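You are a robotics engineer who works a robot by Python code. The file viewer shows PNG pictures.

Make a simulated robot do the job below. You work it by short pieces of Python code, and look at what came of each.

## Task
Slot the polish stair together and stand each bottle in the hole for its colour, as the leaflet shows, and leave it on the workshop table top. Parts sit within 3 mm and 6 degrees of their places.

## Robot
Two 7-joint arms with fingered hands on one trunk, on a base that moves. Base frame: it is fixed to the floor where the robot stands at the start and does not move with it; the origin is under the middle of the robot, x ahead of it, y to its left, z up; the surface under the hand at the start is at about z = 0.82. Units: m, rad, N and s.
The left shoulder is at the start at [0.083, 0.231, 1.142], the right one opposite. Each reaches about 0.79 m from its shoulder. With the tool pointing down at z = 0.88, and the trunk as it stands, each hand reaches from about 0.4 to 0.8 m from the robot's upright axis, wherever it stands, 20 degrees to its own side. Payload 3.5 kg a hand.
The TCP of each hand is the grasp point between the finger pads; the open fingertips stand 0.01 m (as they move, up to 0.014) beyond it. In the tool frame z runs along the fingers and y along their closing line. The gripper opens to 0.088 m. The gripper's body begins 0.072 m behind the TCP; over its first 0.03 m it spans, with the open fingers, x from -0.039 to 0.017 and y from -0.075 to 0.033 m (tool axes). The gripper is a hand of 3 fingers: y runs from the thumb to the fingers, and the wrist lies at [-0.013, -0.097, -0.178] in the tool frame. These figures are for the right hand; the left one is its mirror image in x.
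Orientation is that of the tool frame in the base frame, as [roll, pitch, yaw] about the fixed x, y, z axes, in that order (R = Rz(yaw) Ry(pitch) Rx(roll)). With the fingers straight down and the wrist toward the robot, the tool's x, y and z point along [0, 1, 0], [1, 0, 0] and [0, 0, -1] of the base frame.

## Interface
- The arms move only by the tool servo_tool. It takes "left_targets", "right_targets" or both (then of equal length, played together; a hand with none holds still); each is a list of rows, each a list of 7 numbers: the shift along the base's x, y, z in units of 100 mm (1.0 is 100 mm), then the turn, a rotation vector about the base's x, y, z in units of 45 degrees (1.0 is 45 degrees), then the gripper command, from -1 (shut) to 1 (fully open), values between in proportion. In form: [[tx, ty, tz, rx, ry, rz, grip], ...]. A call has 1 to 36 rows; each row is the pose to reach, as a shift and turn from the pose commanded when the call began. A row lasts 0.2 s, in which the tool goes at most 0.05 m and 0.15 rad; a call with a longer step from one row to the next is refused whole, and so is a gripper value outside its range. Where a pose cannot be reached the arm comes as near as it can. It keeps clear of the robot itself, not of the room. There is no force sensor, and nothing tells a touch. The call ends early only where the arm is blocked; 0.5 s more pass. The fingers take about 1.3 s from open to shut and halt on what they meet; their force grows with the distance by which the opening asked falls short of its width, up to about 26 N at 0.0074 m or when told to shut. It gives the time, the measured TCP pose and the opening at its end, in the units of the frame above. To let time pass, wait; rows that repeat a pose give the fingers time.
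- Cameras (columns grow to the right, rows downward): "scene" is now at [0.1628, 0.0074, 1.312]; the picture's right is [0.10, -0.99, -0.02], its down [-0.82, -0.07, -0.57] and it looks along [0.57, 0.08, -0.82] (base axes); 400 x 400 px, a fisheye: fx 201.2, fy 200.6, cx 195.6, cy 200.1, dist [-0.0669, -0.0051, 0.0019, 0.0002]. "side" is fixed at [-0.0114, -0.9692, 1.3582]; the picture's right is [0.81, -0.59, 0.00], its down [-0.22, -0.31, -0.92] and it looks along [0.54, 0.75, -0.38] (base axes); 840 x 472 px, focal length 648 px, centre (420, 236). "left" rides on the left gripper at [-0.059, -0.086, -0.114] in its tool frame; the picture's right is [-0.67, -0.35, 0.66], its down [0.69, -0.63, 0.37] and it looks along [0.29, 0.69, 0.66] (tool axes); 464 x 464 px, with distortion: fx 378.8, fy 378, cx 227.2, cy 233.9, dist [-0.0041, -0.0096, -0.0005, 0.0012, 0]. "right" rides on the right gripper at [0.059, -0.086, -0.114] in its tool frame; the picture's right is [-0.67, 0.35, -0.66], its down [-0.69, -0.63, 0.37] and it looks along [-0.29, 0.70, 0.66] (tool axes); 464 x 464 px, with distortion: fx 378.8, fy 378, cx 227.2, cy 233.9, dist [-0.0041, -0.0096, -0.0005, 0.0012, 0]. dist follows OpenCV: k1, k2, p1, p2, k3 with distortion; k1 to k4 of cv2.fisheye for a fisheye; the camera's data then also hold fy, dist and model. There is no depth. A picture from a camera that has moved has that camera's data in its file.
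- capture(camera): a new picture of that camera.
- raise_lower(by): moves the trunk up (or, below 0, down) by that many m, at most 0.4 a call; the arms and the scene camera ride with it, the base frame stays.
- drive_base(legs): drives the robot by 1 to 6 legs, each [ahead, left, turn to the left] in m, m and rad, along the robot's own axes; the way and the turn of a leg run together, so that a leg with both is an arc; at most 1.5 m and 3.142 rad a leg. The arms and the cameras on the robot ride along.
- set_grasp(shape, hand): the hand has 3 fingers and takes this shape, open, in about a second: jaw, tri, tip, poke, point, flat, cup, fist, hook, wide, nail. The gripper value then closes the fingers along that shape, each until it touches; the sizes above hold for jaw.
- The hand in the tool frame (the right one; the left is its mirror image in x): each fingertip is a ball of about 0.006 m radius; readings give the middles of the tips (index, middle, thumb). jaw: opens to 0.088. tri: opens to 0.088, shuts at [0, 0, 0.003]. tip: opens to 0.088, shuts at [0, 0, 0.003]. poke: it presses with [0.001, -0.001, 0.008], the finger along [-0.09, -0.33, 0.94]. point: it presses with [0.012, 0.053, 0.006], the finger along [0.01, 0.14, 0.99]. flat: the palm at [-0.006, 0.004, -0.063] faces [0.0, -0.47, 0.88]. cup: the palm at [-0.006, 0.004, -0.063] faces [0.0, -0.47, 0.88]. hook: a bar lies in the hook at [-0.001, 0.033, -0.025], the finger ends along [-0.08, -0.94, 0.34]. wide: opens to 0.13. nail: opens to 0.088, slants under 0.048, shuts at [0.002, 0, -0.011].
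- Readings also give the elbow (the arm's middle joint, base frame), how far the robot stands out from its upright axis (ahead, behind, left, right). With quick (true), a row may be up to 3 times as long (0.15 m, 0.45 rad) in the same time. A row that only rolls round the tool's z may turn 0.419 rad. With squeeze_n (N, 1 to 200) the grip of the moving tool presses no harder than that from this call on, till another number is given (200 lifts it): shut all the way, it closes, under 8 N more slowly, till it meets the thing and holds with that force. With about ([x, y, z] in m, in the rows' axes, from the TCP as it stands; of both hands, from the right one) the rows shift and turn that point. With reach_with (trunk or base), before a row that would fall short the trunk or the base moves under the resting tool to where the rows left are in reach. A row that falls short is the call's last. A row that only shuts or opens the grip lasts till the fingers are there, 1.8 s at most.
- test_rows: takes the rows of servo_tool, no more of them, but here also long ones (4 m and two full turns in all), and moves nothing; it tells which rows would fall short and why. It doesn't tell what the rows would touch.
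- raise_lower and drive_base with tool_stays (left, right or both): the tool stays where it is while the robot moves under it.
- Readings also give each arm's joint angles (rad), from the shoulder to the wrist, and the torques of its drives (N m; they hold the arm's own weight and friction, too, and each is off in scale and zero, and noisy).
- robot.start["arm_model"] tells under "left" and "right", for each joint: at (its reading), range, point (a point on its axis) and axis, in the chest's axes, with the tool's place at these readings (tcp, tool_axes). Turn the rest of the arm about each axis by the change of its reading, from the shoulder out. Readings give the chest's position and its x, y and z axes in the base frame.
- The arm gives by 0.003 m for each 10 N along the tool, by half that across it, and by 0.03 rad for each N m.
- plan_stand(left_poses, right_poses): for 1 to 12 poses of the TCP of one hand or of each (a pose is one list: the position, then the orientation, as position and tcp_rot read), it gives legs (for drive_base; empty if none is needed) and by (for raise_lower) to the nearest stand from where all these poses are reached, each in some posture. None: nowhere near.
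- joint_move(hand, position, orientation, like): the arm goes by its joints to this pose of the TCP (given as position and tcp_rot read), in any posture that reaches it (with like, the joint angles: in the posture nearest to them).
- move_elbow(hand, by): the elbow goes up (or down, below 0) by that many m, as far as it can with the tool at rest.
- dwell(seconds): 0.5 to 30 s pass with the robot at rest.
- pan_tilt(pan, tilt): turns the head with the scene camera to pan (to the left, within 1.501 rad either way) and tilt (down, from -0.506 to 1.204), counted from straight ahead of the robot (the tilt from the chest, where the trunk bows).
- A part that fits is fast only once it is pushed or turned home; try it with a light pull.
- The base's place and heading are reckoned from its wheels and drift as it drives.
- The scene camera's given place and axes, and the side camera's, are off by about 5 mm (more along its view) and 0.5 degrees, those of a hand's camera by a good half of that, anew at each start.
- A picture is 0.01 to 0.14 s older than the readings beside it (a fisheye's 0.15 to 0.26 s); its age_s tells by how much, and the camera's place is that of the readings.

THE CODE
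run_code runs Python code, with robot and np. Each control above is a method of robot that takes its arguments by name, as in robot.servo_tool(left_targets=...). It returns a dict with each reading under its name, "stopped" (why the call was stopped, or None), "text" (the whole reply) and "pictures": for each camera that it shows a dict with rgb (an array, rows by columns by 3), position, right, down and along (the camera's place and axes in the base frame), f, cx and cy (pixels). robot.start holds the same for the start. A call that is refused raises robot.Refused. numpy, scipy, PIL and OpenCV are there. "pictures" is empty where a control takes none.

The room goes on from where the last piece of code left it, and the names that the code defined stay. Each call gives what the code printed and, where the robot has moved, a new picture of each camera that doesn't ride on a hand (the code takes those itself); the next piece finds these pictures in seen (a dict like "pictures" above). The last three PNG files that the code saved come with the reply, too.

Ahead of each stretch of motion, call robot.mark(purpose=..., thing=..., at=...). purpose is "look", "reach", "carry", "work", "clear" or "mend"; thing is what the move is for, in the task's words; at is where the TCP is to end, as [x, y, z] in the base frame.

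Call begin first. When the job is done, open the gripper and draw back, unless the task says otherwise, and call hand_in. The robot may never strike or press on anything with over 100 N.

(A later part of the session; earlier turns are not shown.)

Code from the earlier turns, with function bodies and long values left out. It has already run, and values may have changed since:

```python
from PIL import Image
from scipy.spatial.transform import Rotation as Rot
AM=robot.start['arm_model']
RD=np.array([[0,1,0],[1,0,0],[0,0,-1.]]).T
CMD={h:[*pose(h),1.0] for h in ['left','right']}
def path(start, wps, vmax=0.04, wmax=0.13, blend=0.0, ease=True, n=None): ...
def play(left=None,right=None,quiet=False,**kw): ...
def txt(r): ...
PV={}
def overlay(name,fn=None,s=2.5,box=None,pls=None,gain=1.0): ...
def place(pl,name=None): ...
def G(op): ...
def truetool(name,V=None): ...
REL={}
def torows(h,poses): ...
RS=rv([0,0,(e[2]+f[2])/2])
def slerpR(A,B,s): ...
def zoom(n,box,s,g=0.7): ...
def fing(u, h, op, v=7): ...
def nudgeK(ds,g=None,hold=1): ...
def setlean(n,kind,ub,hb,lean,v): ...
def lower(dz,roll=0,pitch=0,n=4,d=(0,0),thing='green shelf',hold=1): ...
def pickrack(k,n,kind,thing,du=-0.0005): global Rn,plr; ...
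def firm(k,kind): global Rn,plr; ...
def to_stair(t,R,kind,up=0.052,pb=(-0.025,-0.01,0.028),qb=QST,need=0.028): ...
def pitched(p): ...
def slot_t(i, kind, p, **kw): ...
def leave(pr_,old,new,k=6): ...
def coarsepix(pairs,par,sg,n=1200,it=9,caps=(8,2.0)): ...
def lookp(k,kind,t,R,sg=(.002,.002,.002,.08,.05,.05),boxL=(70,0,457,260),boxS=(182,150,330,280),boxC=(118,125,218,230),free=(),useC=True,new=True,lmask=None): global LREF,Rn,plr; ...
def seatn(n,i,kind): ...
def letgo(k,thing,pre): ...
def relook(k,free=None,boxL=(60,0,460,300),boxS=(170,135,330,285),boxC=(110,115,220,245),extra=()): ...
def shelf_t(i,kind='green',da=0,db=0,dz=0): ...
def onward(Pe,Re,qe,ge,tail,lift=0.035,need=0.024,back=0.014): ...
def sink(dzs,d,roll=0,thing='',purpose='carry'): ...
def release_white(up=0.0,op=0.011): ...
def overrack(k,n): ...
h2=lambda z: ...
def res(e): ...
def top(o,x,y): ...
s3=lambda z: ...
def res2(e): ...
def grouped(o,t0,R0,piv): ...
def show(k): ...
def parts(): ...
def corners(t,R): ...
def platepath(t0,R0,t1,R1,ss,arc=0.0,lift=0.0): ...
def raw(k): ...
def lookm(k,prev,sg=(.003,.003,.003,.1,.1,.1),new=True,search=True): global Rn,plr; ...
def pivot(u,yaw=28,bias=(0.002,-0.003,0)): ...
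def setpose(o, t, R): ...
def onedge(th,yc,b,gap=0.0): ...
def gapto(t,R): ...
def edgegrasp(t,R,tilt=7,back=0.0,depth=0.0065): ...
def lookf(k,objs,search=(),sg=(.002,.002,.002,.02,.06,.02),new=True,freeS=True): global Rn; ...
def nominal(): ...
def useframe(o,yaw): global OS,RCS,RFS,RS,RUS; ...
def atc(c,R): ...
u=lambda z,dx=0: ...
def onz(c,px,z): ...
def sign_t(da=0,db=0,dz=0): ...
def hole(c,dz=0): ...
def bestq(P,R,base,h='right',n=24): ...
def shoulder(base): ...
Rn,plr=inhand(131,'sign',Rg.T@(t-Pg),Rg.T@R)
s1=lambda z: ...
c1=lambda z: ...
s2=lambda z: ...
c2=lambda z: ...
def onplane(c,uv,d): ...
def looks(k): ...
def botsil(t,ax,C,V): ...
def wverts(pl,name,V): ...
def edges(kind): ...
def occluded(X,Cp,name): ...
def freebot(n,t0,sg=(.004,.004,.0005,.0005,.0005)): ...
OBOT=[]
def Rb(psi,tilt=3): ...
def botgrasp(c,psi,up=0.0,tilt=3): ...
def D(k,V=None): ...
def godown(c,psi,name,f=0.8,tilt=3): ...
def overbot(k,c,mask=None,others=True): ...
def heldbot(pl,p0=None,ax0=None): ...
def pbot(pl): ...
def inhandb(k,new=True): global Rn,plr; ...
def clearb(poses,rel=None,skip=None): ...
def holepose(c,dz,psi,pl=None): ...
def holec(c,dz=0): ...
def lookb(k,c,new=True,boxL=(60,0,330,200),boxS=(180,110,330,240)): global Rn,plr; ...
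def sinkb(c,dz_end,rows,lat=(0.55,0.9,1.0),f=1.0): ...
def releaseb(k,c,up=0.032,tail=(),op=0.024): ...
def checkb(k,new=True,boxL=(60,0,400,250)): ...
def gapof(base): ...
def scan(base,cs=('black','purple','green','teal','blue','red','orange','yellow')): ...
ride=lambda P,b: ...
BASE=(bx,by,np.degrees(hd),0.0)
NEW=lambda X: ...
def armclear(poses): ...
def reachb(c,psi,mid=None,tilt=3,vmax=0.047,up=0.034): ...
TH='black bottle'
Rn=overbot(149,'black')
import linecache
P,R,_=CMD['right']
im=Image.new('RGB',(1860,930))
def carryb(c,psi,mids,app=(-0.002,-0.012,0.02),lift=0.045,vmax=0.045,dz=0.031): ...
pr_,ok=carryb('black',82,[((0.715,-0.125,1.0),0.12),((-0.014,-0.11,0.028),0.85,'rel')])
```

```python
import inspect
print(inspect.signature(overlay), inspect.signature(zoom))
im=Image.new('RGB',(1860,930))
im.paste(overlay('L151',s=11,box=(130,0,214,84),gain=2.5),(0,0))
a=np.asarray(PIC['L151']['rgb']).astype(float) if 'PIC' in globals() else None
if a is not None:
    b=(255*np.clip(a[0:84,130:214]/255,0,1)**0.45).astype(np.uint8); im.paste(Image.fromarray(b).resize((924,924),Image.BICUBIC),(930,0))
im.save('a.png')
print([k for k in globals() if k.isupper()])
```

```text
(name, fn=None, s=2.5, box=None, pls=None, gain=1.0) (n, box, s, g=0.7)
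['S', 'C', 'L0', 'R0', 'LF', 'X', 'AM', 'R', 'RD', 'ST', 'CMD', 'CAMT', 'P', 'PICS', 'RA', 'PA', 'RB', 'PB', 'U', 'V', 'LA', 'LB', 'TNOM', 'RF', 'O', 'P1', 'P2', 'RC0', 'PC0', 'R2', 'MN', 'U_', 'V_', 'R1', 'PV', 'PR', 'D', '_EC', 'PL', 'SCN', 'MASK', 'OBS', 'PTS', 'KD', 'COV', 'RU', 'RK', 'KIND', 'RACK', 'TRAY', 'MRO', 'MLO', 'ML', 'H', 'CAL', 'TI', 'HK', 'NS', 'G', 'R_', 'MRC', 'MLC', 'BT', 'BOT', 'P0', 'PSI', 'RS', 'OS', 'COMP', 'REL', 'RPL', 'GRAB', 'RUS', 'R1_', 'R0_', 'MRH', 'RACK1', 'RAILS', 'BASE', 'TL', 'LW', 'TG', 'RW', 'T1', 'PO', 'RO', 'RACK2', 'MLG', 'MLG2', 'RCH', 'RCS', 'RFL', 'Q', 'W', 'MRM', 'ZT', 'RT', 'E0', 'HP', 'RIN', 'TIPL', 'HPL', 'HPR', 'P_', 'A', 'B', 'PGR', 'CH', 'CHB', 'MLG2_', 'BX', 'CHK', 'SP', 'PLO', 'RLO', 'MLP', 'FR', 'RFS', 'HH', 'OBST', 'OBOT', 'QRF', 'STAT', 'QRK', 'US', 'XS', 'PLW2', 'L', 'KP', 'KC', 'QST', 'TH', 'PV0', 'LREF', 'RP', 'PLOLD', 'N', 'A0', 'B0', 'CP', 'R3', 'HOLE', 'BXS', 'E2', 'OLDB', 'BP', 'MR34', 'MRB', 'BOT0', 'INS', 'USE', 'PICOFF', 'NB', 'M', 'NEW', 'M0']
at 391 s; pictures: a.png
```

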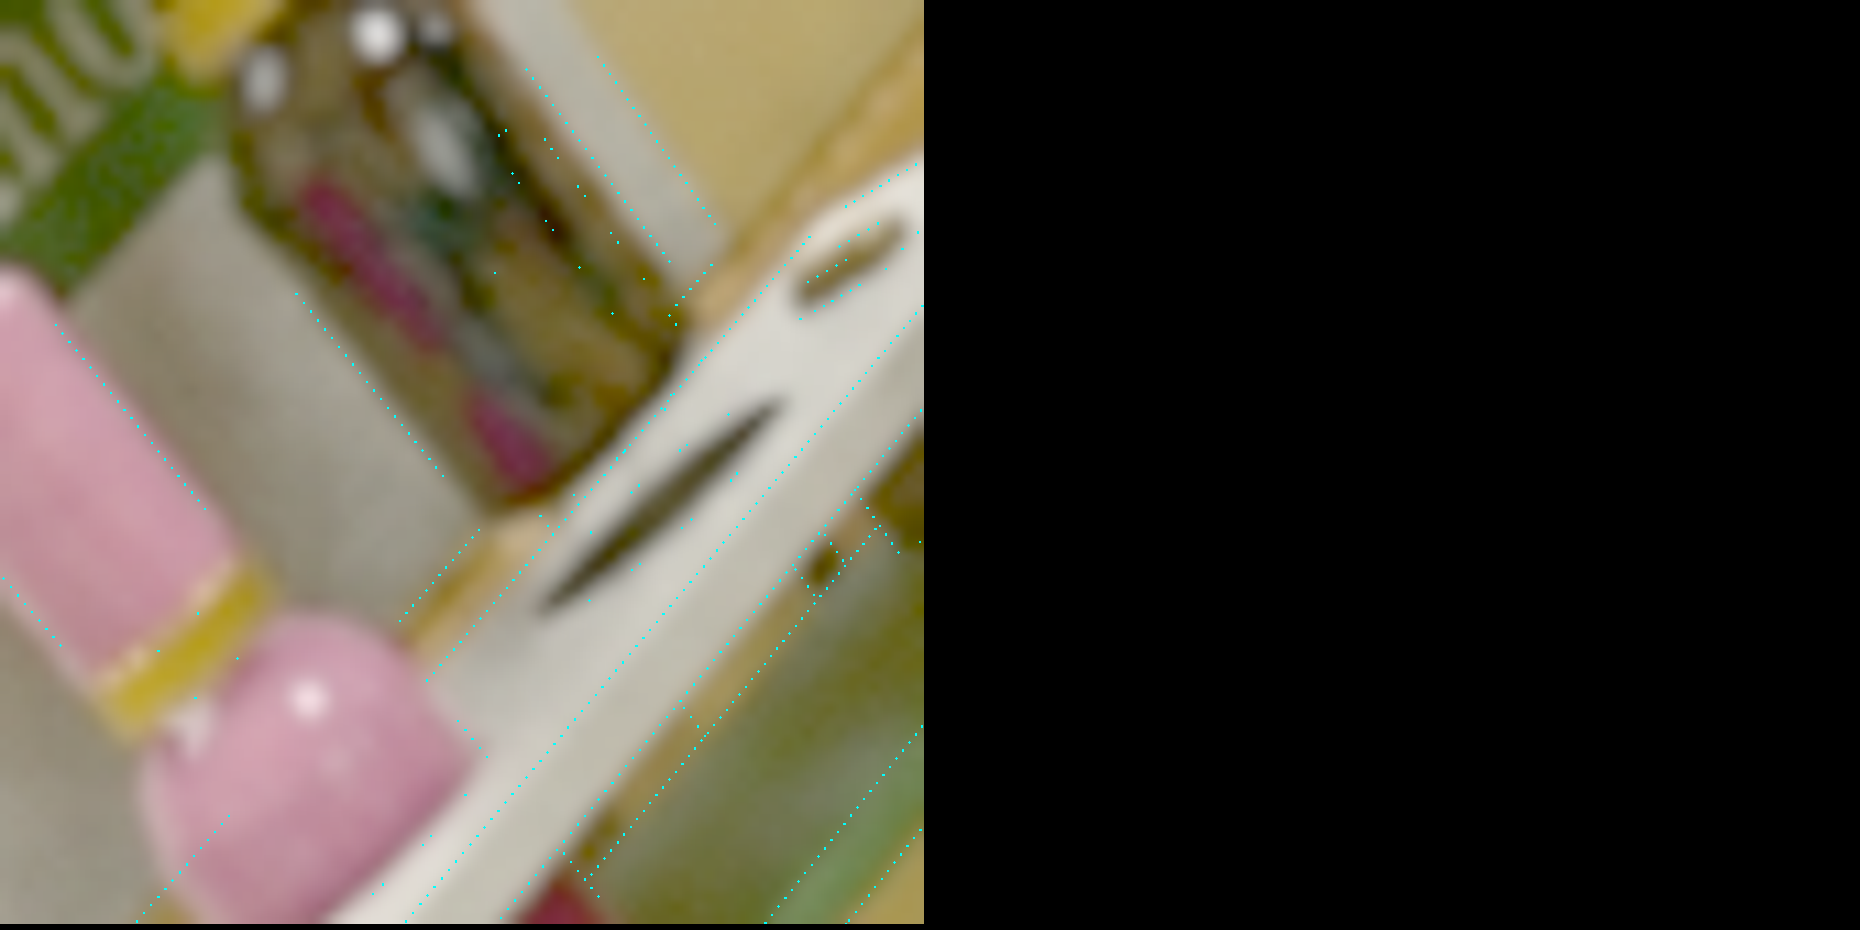

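```python
sinkb('black',0.019,(0.15,0.45,0.8,1.0),f=0.8)
lookb(152,'black',boxL=(100,0,250,112))
```

```text
right pos [0.4932 0.2112 1.0239] err mm [-1.  -0.9 -0.3] rot err deg [-0.17  0.03  0.23] open 0.0107 q [1.583, 0.506, -0.901, 1.408, 1.693, -1.405, 0.579]
t 392.2
R152 n 27 med px 0.30 in1 0.85 pic mm [-0.5 -0.3  0. ] deg [ 0.06 -0.06  0.06]
L152 n 1295 med px 0.19 in1 0.94 pic mm [ 0.36  0.41 -1.06] deg [ 0.03 -0.08  0.16]
search 0.31
R152 n 1123 med px 0.30 in1 0.91 pic mm [-0.01 -0.41  0.98] deg [ 0.15 -0.17  0.05]
L152 n 1300 med px 0.19 in1 0.95 pic mm [ 0.37  0.29 -1.17] deg [ 0.05 -0.08  0.17]
pinch point in tool mm [-2.2  1.3 -0.5] bottom [-3.4 -2.  66.9] lean x,y deg [1.  2.8] open 0.0107 [[0.0047, 0.01, 0.0026], [-0.009, 0.0116, 0.0033], [0.0004, -0.0119, 0.0029]]
BOTTOM off (a,b,h) [ 0.92  0.64 17.58] lean (a,b) deg [-1.01 -0.88] cmd-true [0.4 1.6 0.5] elbow [0.4744, -0.1745, 1.1139]
at 392 s; pictures: scene, side, a.png
```

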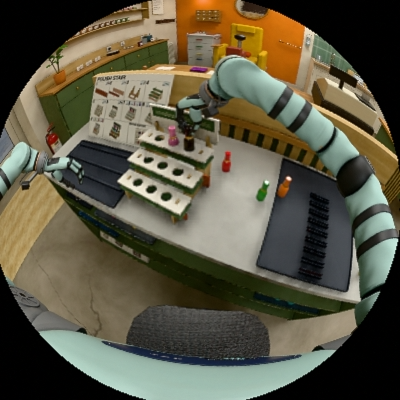

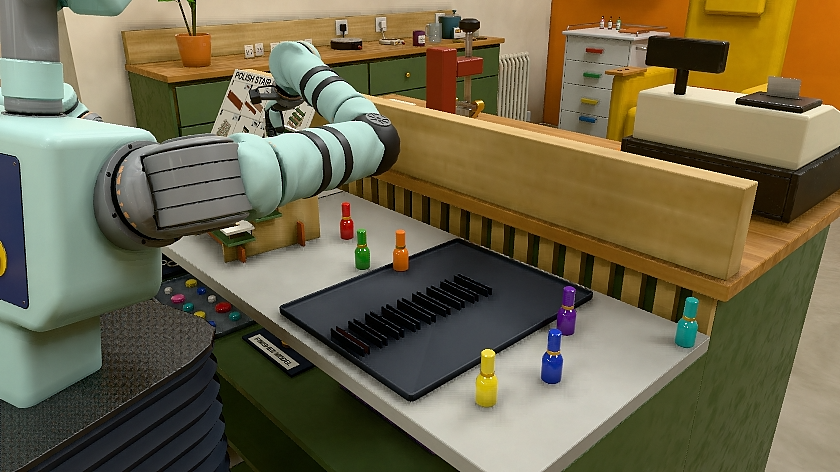

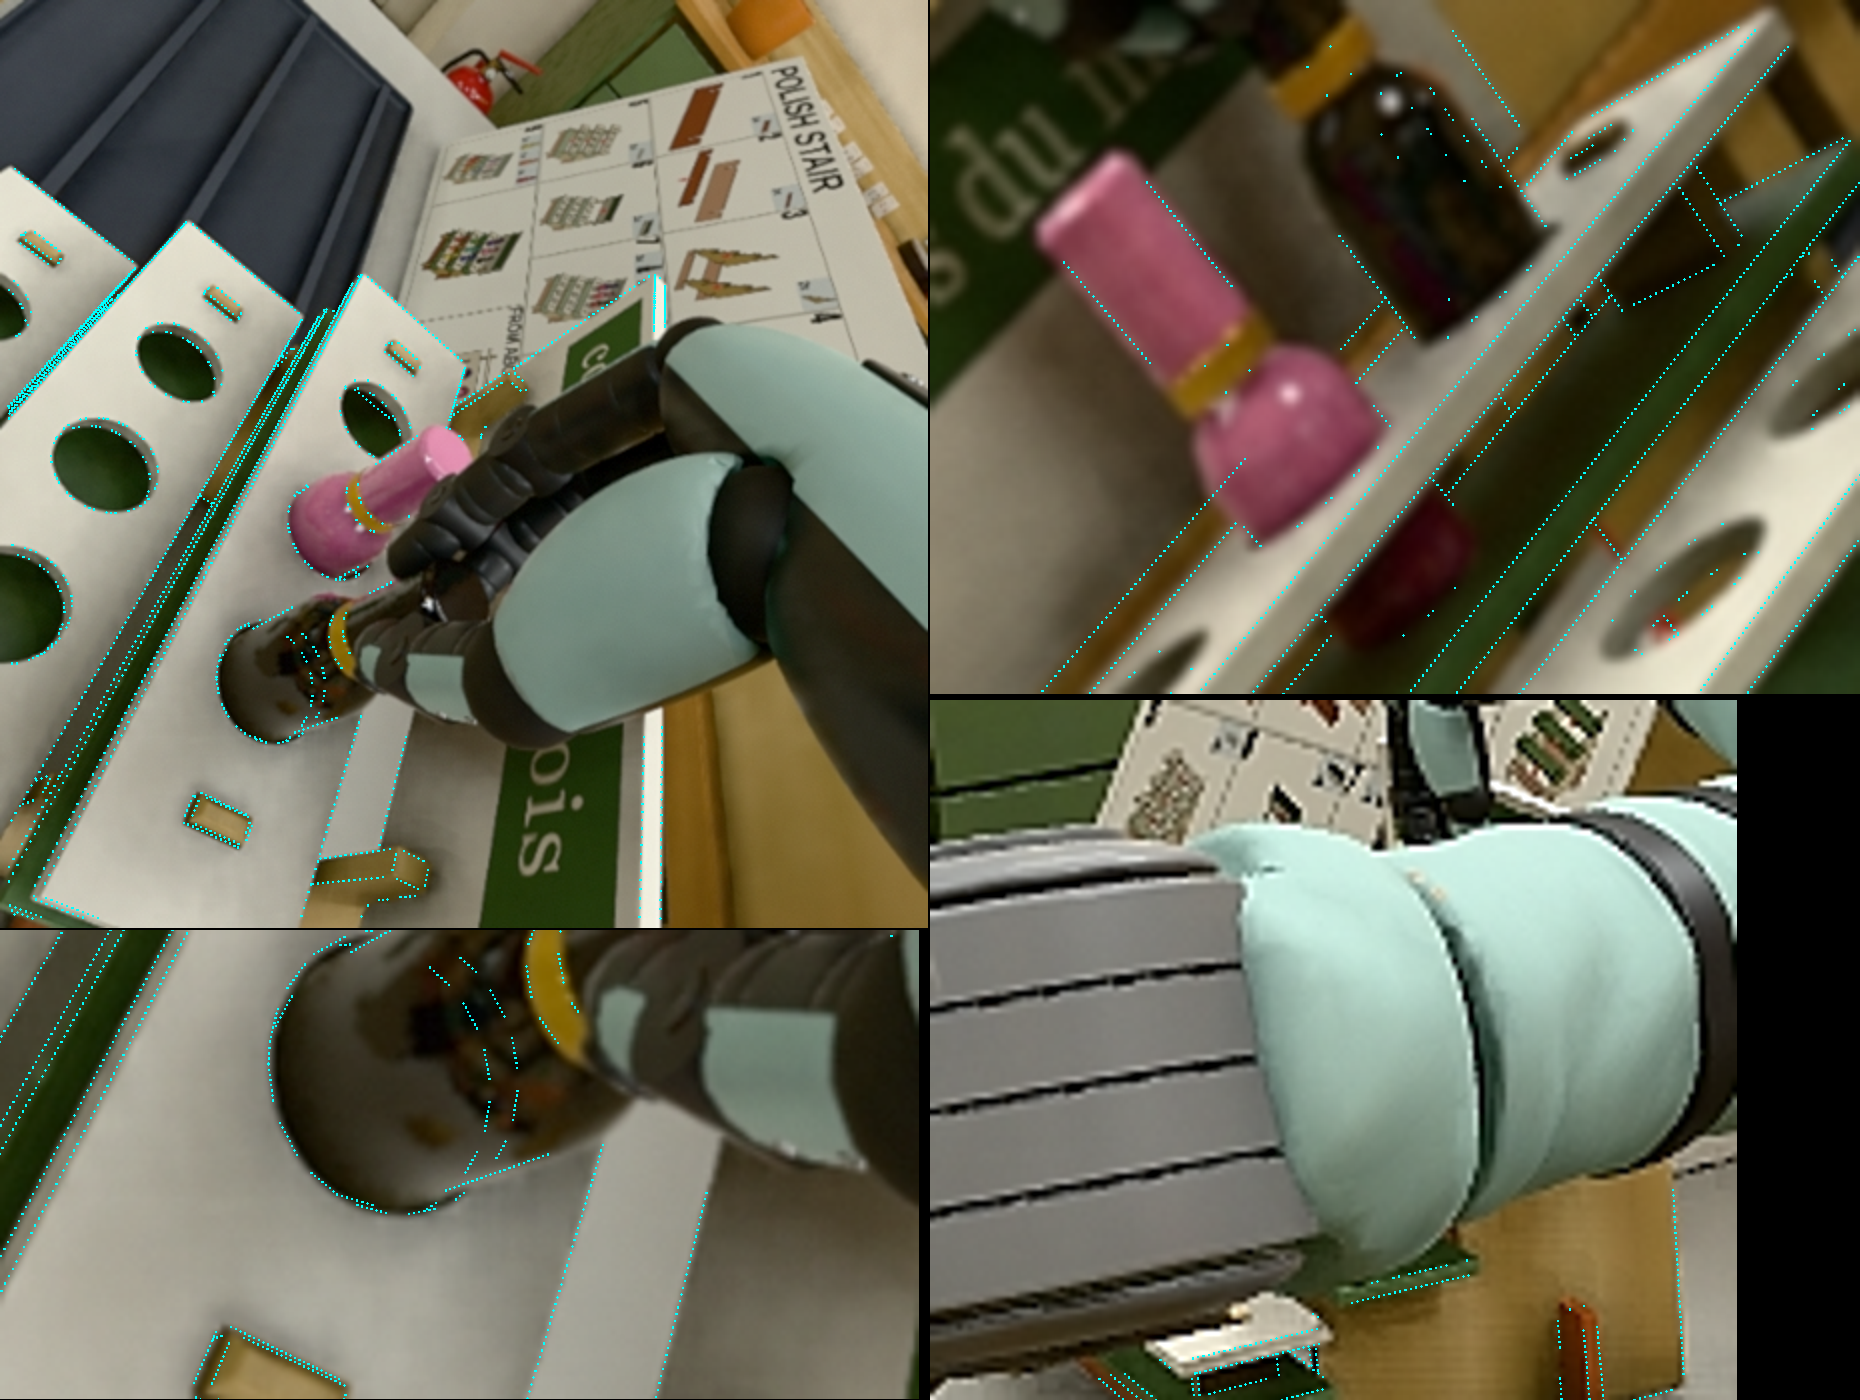

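```python
sinkb('black',0.0,(0.2,0.5,0.78,0.94,1.0),f=0.0)
lookb(153,'black',boxL=(100,0,250,112))
P0,R0_,_=CMD['right']; clearb([(P0,R0_,G(0.024)),(P0+[0,0,0.015],R0_,G(0.024)),(P0+[0,0,0.032],R0_,G(0.024))])
```

```text
right pos [0.4938 0.2129 1.0061] err mm [-0.4  0.8 -0.6] rot err deg [-0.11  0.03  0.17] open 0.0107 q [1.553, 0.494, -0.909, 1.41, 1.656, -1.375, 0.565]
t 393.4
R153 n 22 med px 0.64 in1 0.68 pic mm [-0.5 -0.3  0. ] deg [ 0.06 -0.06  0.06]
L153 n 1280 med px 0.20 in1 0.94 pic mm [ 0.32  0.7  -0.46] deg [-0.08 -0.1   0.11]
search 0.31
R153 n 1216 med px 0.33 in1 0.92 pic mm [ 0.26  1.18 -0.21] deg [ 0.14 -0.2  -0.1 ]
L153 n 1273 med px 0.20 in1 0.95 pic mm [ 0.26  0.73 -0.46] deg [-0.08 -0.11  0.12]
pinch point in tool mm [-2.5  0.4 -0.8] bottom [-7.3 -4.5 66.4] lean x,y deg [4.  4.2] open 0.0107 [[0.0047, 0.01, 0.0026], [-0.009, 0.0116, 0.0033], [0.0009, -0.0124, 0.0029]]
BOTTOM off (a,b,h) [ 4.57 -1.48  0.62] lean (a,b) deg [-3.7   0.89] cmd-true [0.2 0.7 0.2] elbow [0.4706, -0.1763, 1.0965]
12h:sign 14h:sign 24h:sign
at 393 s; pictures: scene, side, a.png
```

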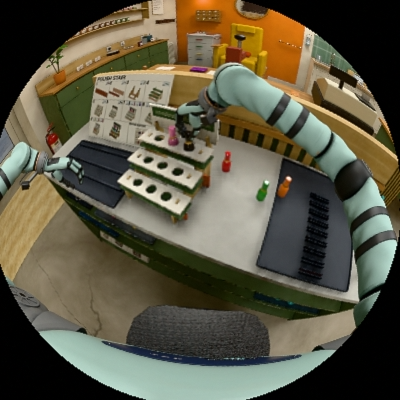

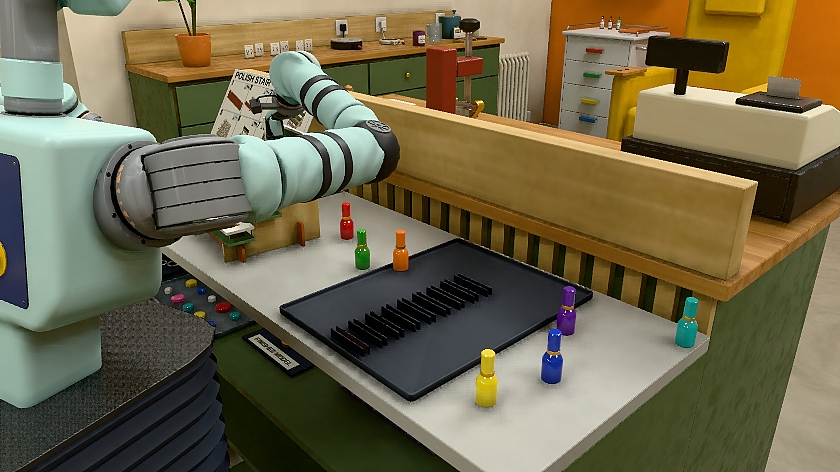

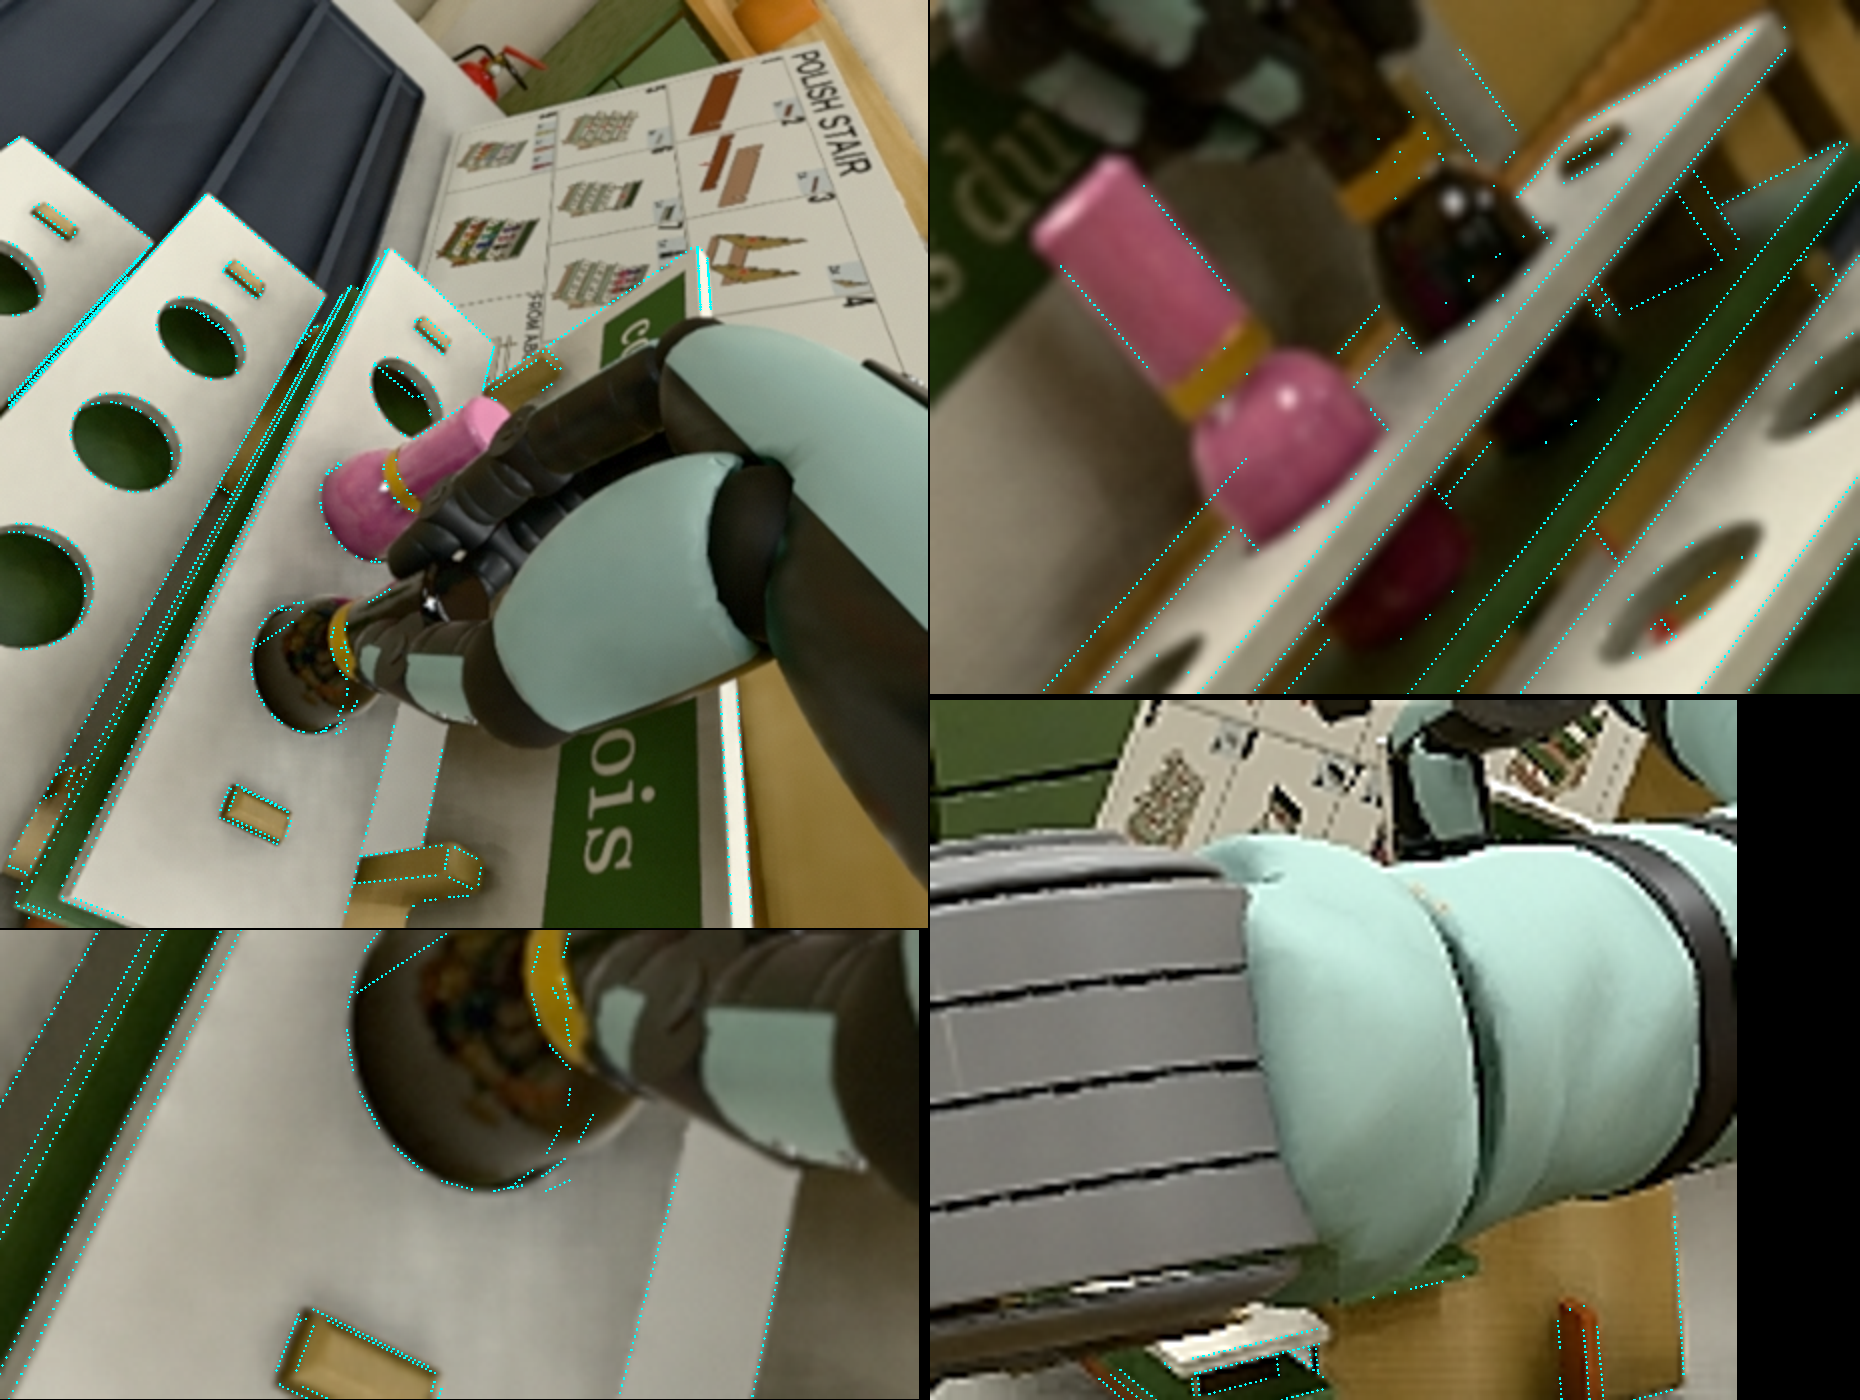

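```python
P0,R0_,_=CMD['right']
releaseb(154,'black',tail=[(P0+RS@[-0.008,-0.016,0.048],R0_,G(0.024),0.025)])
TH='purple bottle'
for psi in (10,16,24,32):
    Pg,Rg=botgrasp('purple',psi); r=bestq(Pg,Rg,BASE); print(psi,None if r is None else (r[0].round(2),round(r[1],2),r[2].round(2)))
pr_,ok=reachb('purple',20,[((0.50,0.12,1.06),0.15),((0.66,-0.33,1.0),0.9)])
```

```text
right pos [0.4838 0.1956 1.053 ] err mm [-2.8 -0.3 -1.7] rot err deg [-0.12 -0.03  0.11] open 0.0223 q [1.621, 0.562, -0.885, 1.482, 1.758, -1.457, 0.644]
t 396.0
R154 n 1110 med px 0.32 in1 0.91 pic mm [-0.45 -0.25 -0.47] deg [-0.   -0.1  -0.01]
L154 n 1270 med px 0.19 in1 0.94 pic mm [ 0.24  0.31 -1.09] deg [ 0.04 -0.08  0.17]
R154 n 1145 med px 0.31 in1 0.93 pic mm [-0.46 -0.35 -0.51] deg [ 0.02 -0.1  -0.01]
L154 n 1297 med px 0.19 in1 0.95 pic mm [ 0.21  0.3  -1.08] deg [ 0.04 -0.08  0.16]
I:pink [-0.3 -0.8  0.1] [-1.  -0.5]
I:black [ 0.9  0.6 -0. ] [-0.2 -0.1]
10 (array([ 0.1 ,  1.43,  0.05,  1.64,  1.42, -1.06,  0.74]), np.float64(0.87), array([ 0.1 , -0.54,  1.07]))
16 (array([ 0.11,  1.35,  0.13,  1.6 ,  1.5 , -1.11,  0.54]), np.float64(0.91), array([ 0.1 , -0.53,  1.05]))
24 (array([ 0.1 ,  1.49, -0.01,  1.55,  1.71, -0.92,  0.28]), np.float64(0.97), array([ 0.1 , -0.54,  1.09]))
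32 (array([ 0.27,  1.03,  0.41,  1.49,  1.61, -1.53,  0.12]), np.float64(1.02), array([ 0.13, -0.5 ,  0.97]))
32h:sign 23h:sign 35h:sign 61h:sign 99h:sign 134hgreen 123hrange 121hrange 133hrange 158hrange 160hwall 140hurple 104hurple 70hurple 44hurple 26hurple 20hurple 20hurple
every row is in reach 18
    [1.61, 0.61, -0.88, 1.52, 1.75, -1.46, 0.68] [0.48, -0.2, 1.13] 0.0
    [1.39, 1.13, -0.8, 1.96, 1.76, -1.46, 0.94] [0.47, -0.36, 1.13] 0.0
    [1.01, 1.62, -0.62, 2.03, 1.79, -1.19, 0.79] [0.39, -0.49, 1.16] 0.0
    [0.68, 1.96, -0.68, 1.8, 1.96, -0.75, 0.42] [0.32, -0.52, 1.22] 0.0
    [0.59, 1.86, -0.79, 1.62, 1.92, -0.58, 0.29] [0.34, -0.53, 1.19] 0.0
    [0.59, 1.86, -0.79, 1.62, 1.92, -0.58, 0.29] [0.34, -0.53, 1.19] 0.0
at 396 s; pictures: scene, side, a.png
```

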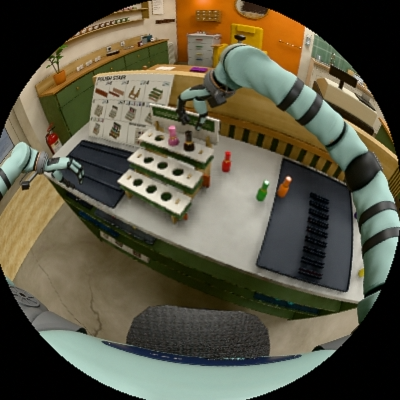

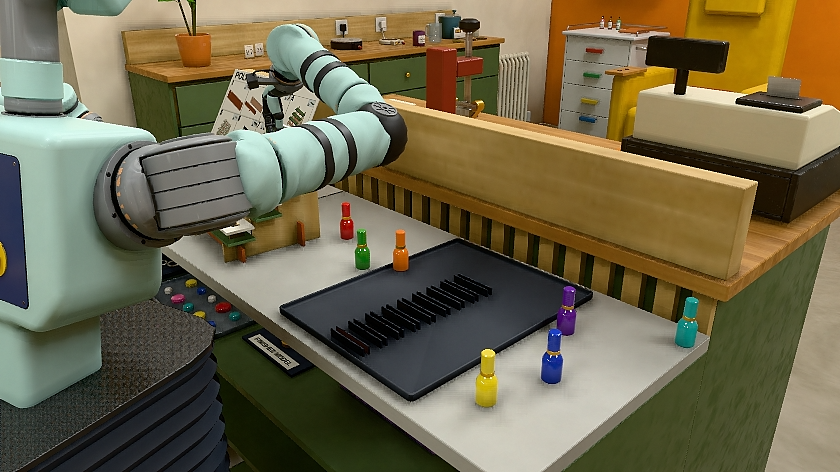

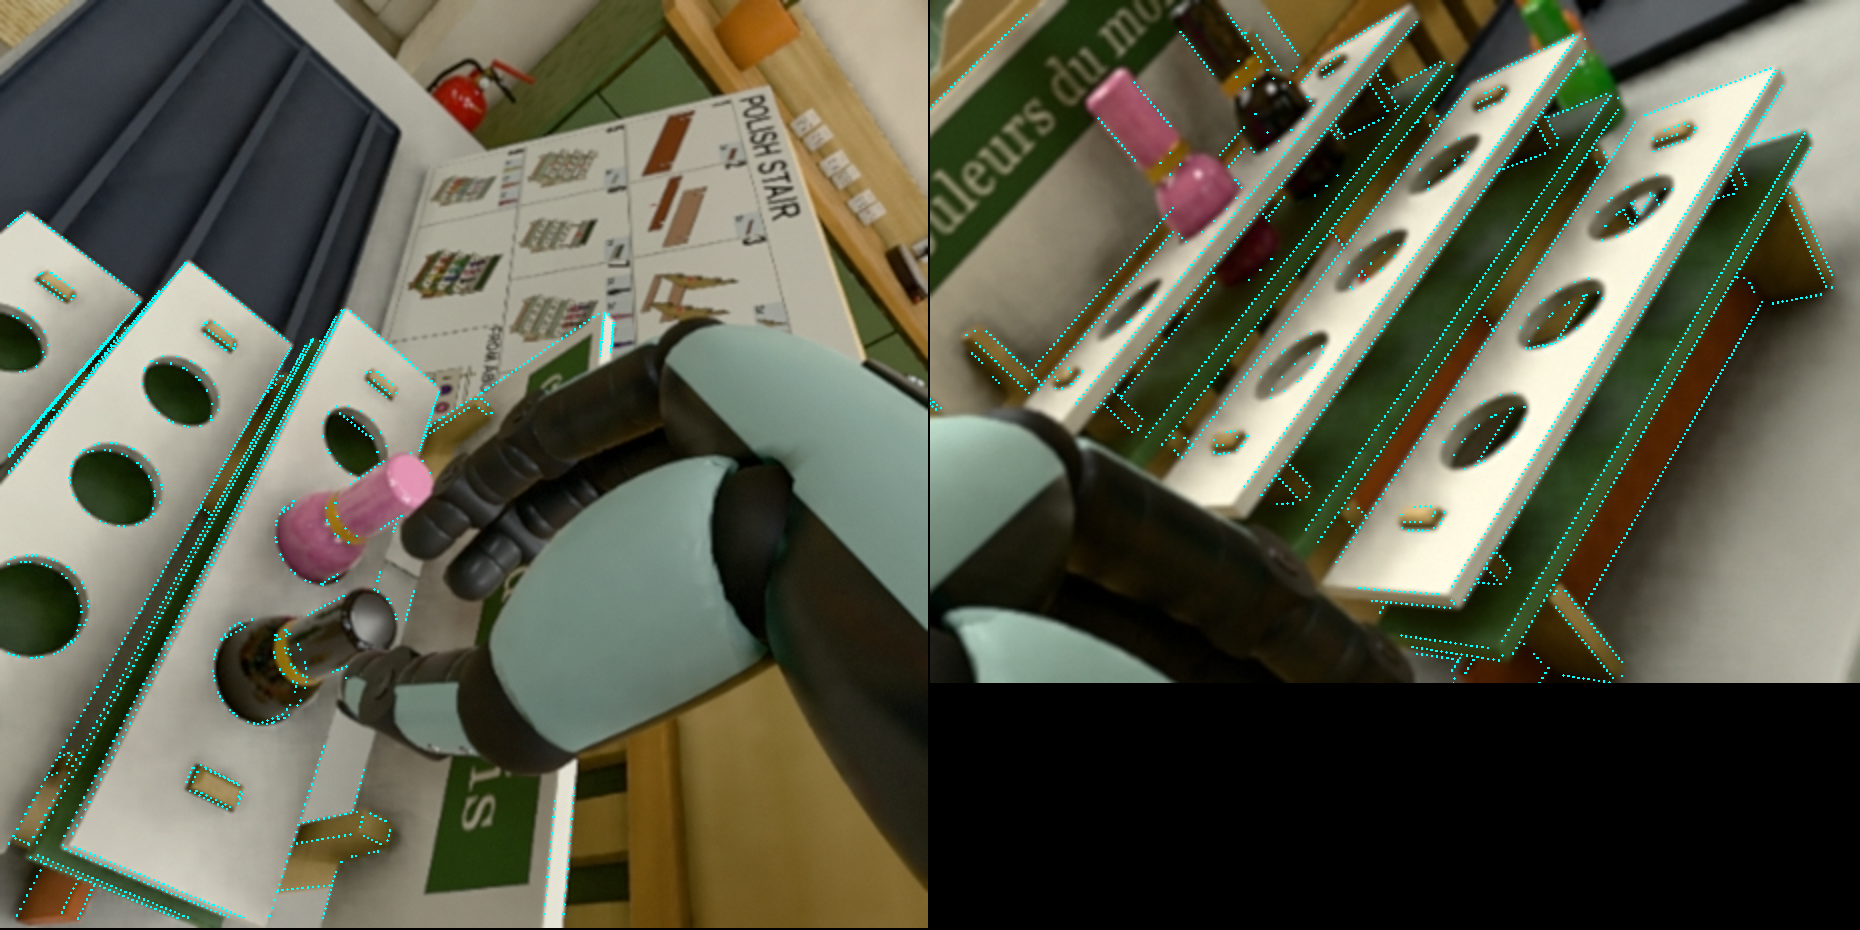

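```python
print(np.round(AM['right']['range'],2))
pr_,ok=reachb('purple',28,[((0.515,0.125,1.06),0.14),((0.64,-0.07,1.02),0.5),((0.683,-0.30,0.985),0.92)])
```

```text
[[-1.15  2.97]
 [-0.4   2.57]
 [-2.57  2.57]
 [ 0.03  2.51]
 [-2.86  2.86]
 [-2.86  2.86]
 [-3.    3.  ]]
29h:sign 13h:sign 23h:sign 51h:sign 90h:sign 122hrange 112hrange 114hrange 123hrange 123hwall 120hwall 117hwall 94hurple 62hurple 41hurple 26hurple 20hurple 20hurple
every row is in reach 18
    [1.61, 0.6, -0.88, 1.5, 1.76, -1.46, 0.66] [0.48, -0.2, 1.13] 0.0
    [1.38, 1.04, -0.78, 1.76, 1.78, -1.44, 0.73] [0.48, -0.34, 1.12] 0.0
    [1.07, 1.4, -0.64, 1.77, 1.81, -1.27, 0.58] [0.43, -0.45, 1.12] 0.0
    [0.62, 1.78, -0.52, 1.67, 1.96, -0.88, 0.3] [0.35, -0.52, 1.18] 0.0
    [0.4, 1.82, -0.57, 1.54, 2.15, -0.63, -0.04] [0.34, -0.53, 1.18] 0.0
    [0.4, 1.82, -0.57, 1.54, 2.15, -0.63, -0.04] [0.34, -0.53, 1.18] 0.0
at 396 s; pictures: scene, side
```

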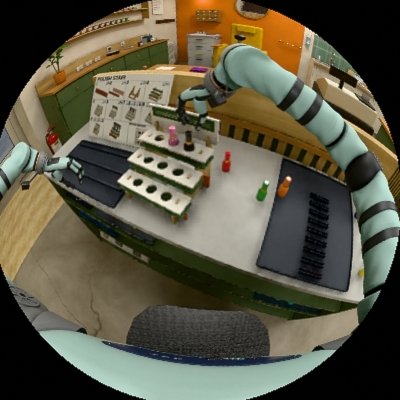

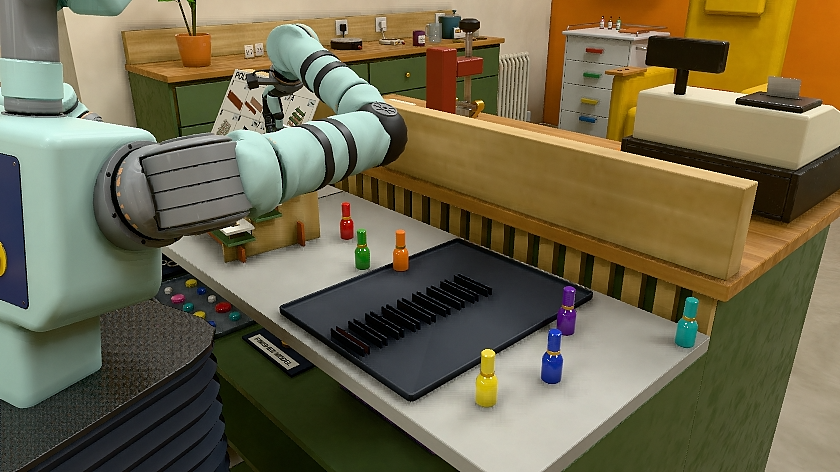

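```python
pr_,ok=reachb('purple',20,[((0.497,0.115,1.063),0.14),((0.635,-0.07,1.02),0.5),((0.683,-0.30,0.985),0.92)])
assert ok
robot.mark(purpose='reach',thing=TH,at=[float(x) for x in botgrasp('purple',20)[0]])
play(right=pr_)
Rn=overbot(155,'purple')
```

```text
32hblack 25h:sign 32h:sign 54h:sign 89h:sign 124hrange 113hrange 113hrange 121hrange 125hwall 121hwall 117hwall 97hurple 64hurple 42hurple 26hurple 20hurple 20hurple
every row is in reach 18
    [1.61, 0.61, -0.88, 1.52, 1.76, -1.46, 0.68] [0.48, -0.2, 1.13] 0.0
    [1.39, 1.06, -0.8, 1.83, 1.76, -1.45, 0.83] [0.48, -0.35, 1.12] 0.0
    [1.09, 1.41, -0.67, 1.82, 1.74, -1.28, 0.73] [0.43, -0.45, 1.13] 0.0
    [0.69, 1.8, -0.61, 1.73, 1.81, -0.88, 0.56] [0.35, -0.52, 1.19] 0.0
    [0.5, 1.86, -0.7, 1.61, 1.91, -0.59, 0.29] [0.34, -0.53, 1.19] 0.0
    [0.5, 1.86, -0.7, 1.61, 1.91, -0.59, 0.29] [0.34, -0.53, 1.19] 0.0
right pos [ 0.6873 -0.3929  0.9202] err mm [-1.9 -0.2 -2.5] rot err deg [-0.06 -0.34  0.47] open 0.0316 q [0.503, 1.881, -0.71, 1.639, 1.908, -0.557, 0.293]
t 400.6
R155 n 85 med px 0.26 in1 0.95 pic mm [-0.5  -0.23  0.09] deg [-0.03  0.01 -0.09]
R155 n 84 med px 0.29 in1 0.98 pic mm [-0.82 -0.01 -0.26] deg [-0.07 -0.02 -0.06]
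bottle in tool [-2.1  0.1 32.6] cmd-true [ 1.7 -0.2  1.5] moved [-0.3  0.  -0.1] [[0.0061, 0.023, 0.0042], [-0.0091, 0.0228, 0.0034], [-0.0003, -0.0236, 0.0033]] elbow [0.335, -0.5296, 1.1955]
at 401 s; pictures: scene, side, a.png
```

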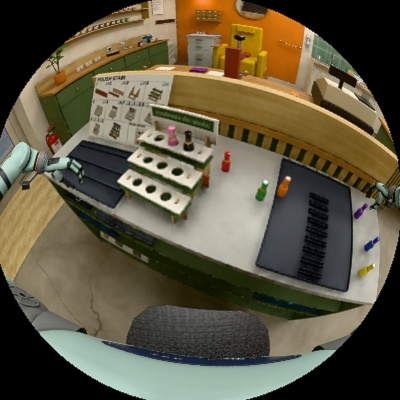

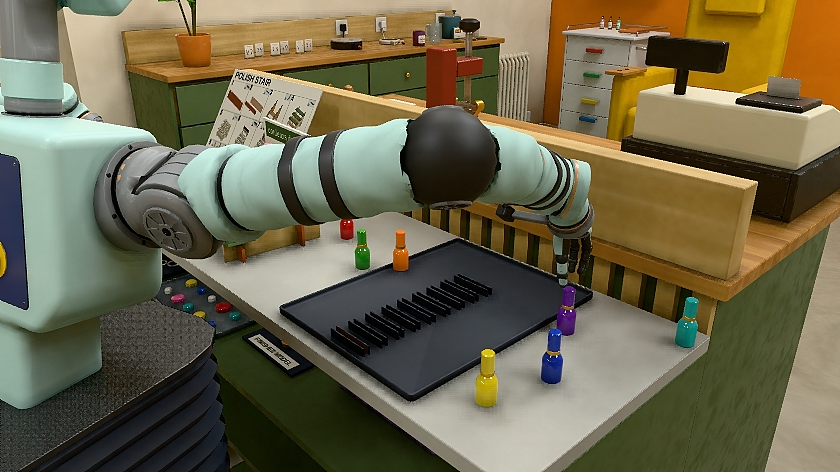

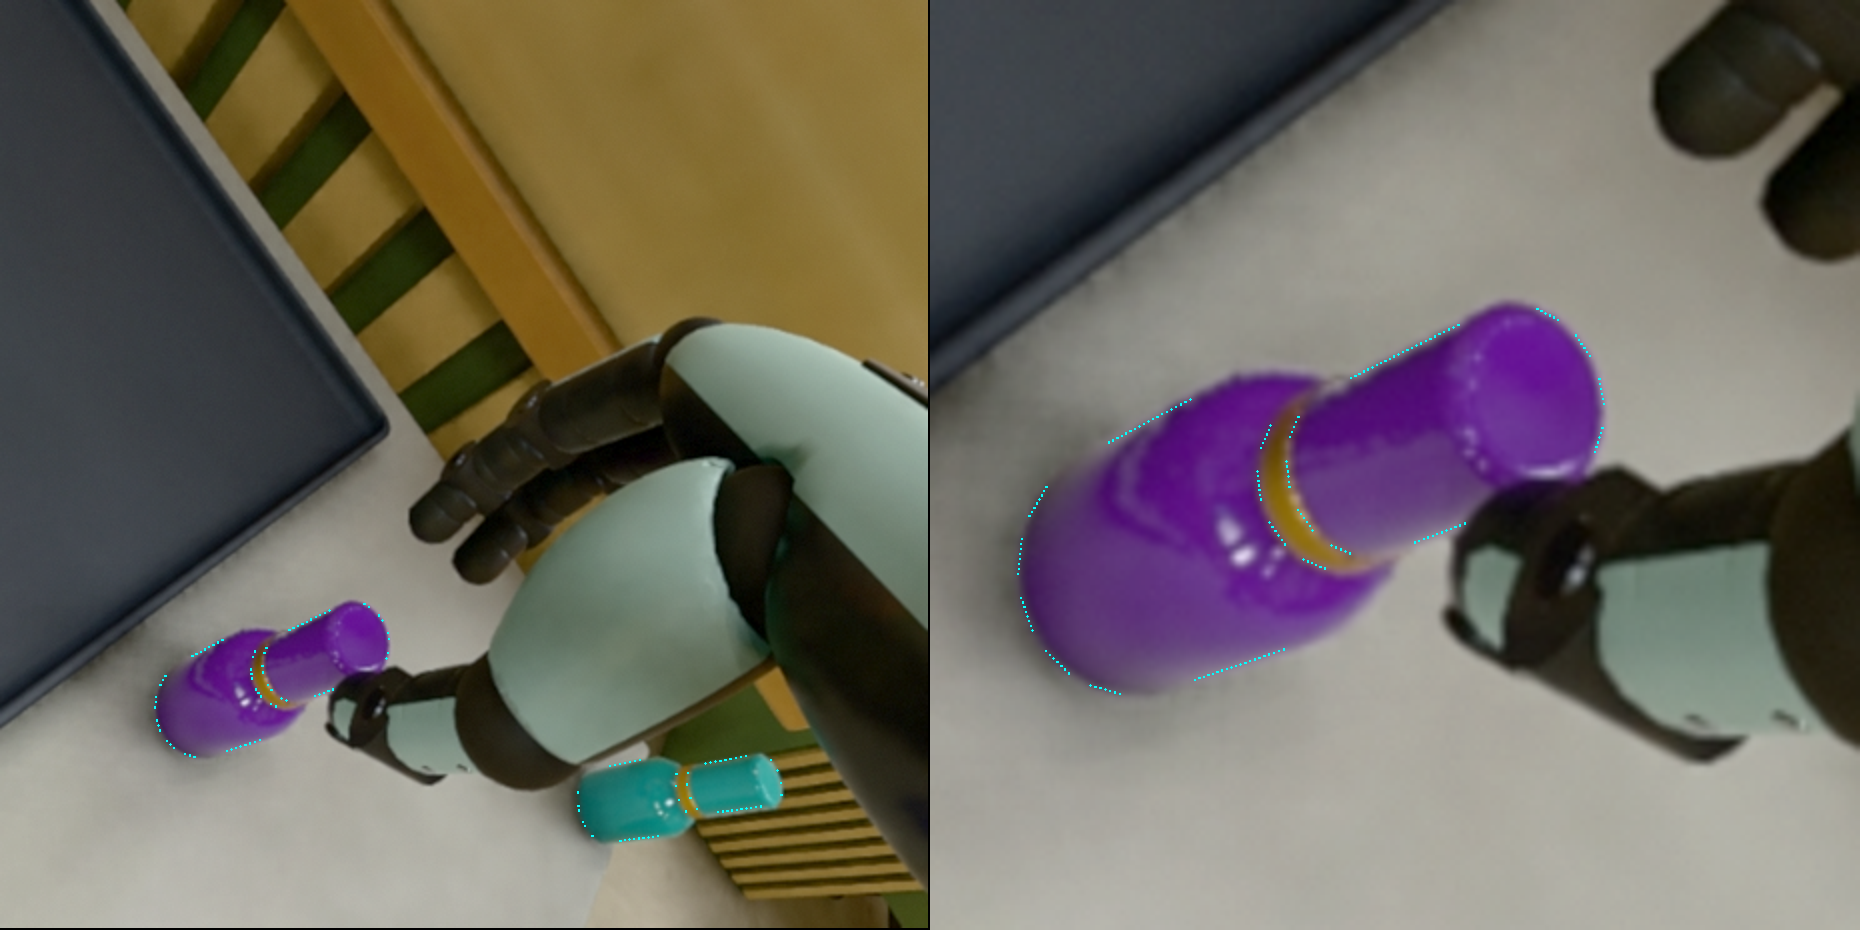

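```python
def pickb(k,c,psi,f=0.4,tilt=3):
    global Rn
    play(right=godown(c,psi,Rn,f=f,tilt=tilt)); Rn=overbot(k,c)
    Pt,Rt=truetool(Rn); d=(place('B:'+c)[0]+[0,0,0.0675]-Pt)@Rt*1e3
    if abs(d[0]+1.7)>2.0 or abs(d[1]-0.8)>2.8 or abs(d[2])>3: print('NOT CLOSED'); return False
    P,R,_=CMD['right']; play(right=[(P,R,G(0.024)),(P,R,-1.0)],squeeze_n=10); inhandb(k+1)
    im=Image.new('RGB',(1860,930)); im.paste(overlay(Rn,s=2,gain=1.3),(0,0)); im.paste(overlay(Rn,s=5,box=(80,240,266,426),gain=1.3),(930,0)); im.save('a.png'); return True
if pickb(156,'purple',20):
    print(holec('purple'),holec('pink'))
    pr_,ok=carryb('purple',82,[((0.675,-0.30,0.99),0.1),((0.60,-0.03,1.04),0.5),((-0.045,-0.16,0.045),0.8,'rel'),((-0.04,-0.045,0.04),0.97,'rel')],app=(-0.006,-0.002,0.02))
    for p in pr_: print(p[0].round(3), np.degrees(Rot.from_matrix(p[1]@RD.T).as_euler('xyz')).round(1))
```

```text
right pos [ 0.6886 -0.3928  0.8888] err mm [-1.  -0.1 -0.4] rot err deg [0.02 0.11 0.12] open 0.0316 q [0.485, 1.813, -0.731, 1.614, 1.81, -0.517, 0.325]
t 401.9
R156 n 89 med px 0.40 in1 0.87 pic mm [-0.46 -0.08  0.45] deg [-0.06  0.06  0.17]
R156 n 88 med px 0.37 in1 0.91 pic mm [ 0.09 -0.33  1.42] deg [0.01 0.05 0.08]
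bottle in tool [-0.2  0.6 -1.3] cmd-true [-0.8  1.3  1.8] moved [ 0.6 -0.2 -0.1] [[0.0061, 0.023, 0.0042], [-0.0091, 0.0228, 0.0034], [-0.0003, -0.0236, 0.0033]] elbow [0.3401, -0.5291, 1.1756]
right pos [ 0.6887 -0.3928  0.889 ] err mm [-0.9 -0.1 -0.2] rot err deg [0.02 0.11 0.12] open 0.0104 q [0.485, 1.813, -0.731, 1.614, 1.81, -0.517, 0.325]
t 403.4
coarse 0.05
R157 n 45 med px 0.23 in1 0.96 pic mm [0. 0. 0.] deg [0. 0. 0.]
pinch point in tool mm [-1.1  0.4  0.5] bottom [-0.5 -2.7 67.9] lean x,y deg [-0.6  2.6] open 0.0104 [[0.0053, 0.011, 0.0039], [-0.0093, 0.0104, 0.0025], [0.0003, -0.0142, 0.0032]]
sd [0.0002 0.0003 0.0004 0.0039 0.0026]
[0.4943 0.3118 0.9392] [0.4953 0.2618 0.9392]
6ptable 26ptable 48ptable 70ptable 90ptable 104ptable 113ptable 120ptable 87prange 63prange 62prange 71prange 82pgreen 80h:sign 59h:sign 53ps:w3 47ps:w3 31pblack 21pblack 12p:pink 13p:pink 19p:pink 11ps:w3 8ps:w3 8ps:w3
every row is in reach 25 [0.4931 0.3116 1.0382]
    [0.5, 1.81, -0.72, 1.6, 1.83, -0.54, 0.32] [0.34, -0.53, 1.18] 0.0
    [0.84, 1.67, -0.57, 1.86, 1.75, -1.1, 0.72] [0.37, -0.51, 1.16] 0.0
    [1.38, 1.08, -0.77, 1.88, 1.73, -1.56, 1.01] [0.48, -0.35, 1.13] 0.0
    [1.71, 0.45, -0.89, 1.44, 1.7, -1.57, 0.87] [0.46, -0.15, 1.15] 0.0
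    [1.8, 0.1, -0.83, 0.7, 1.65, -1.36, 0.29] [0.4, -0.06, 1.14] 0.0
    [1.8, 0.1, -0.83, 0.7, 1.65, -1.36, 0.29] [0.4, -0.06, 1.14] 0.0
[ 0.69  -0.393  0.896] [ 0. -3. 20.]
[ 0.689 -0.392  0.916] [-0. -3. 20.]
[ 0.687 -0.379  0.938] [-0.  -3.  20.9]
[ 0.683 -0.351  0.96 ] [-0.  -3.  22.8]
[ 0.676 -0.313  0.98 ] [-0.1 -3.  25.5]
[ 0.667 -0.273  0.994] [-0.1 -3.  28.7]
[ 0.656 -0.232  1.003] [-0.1 -3.  32.4]
[ 0.645 -0.191  1.01 ] [-0.2 -3.  36.2]
[ 0.633 -0.15   1.018] [-0.2 -2.9 40. ]
[ 0.622 -0.108  1.026] [-0.3 -2.9 43.8]
[ 0.61  -0.067  1.033] [-0.3 -2.9 47.6]
[ 0.593 -0.028  1.041] [-0.3 -2.9 51.3]
[0.57  0.007 1.049] [-0.4 -2.9 54.8]
[0.543 0.04  1.057] [-0.4 -2.8 58.2]
[0.515 0.073 1.065] [-0.4 -2.8 61.6]
[0.488 0.106 1.073] [-0.5 -2.8 65. ]
[0.465 0.141 1.079] [-0.5 -2.8 68.5]
[0.454 0.18  1.081] [-0.5 -2.7 72.3]
[0.453 0.223 1.08 ] [-0.6 -2.7 76.2]
[0.459 0.261 1.075] [-0.6 -2.6 79.4]
[0.473 0.29  1.066] [-0.6 -2.6 81.2]
[0.486 0.306 1.054] [-0.6 -2.6 81.9]
[0.492 0.311 1.043] [-0.6 -2.6 82. ]
[0.493 0.312 1.038] [-0.6 -2.6 82. ]
[0.493 0.312 1.038] [-0.6 -2.6 82. ]
at 403 s; pictures: scene, side, a.png
```

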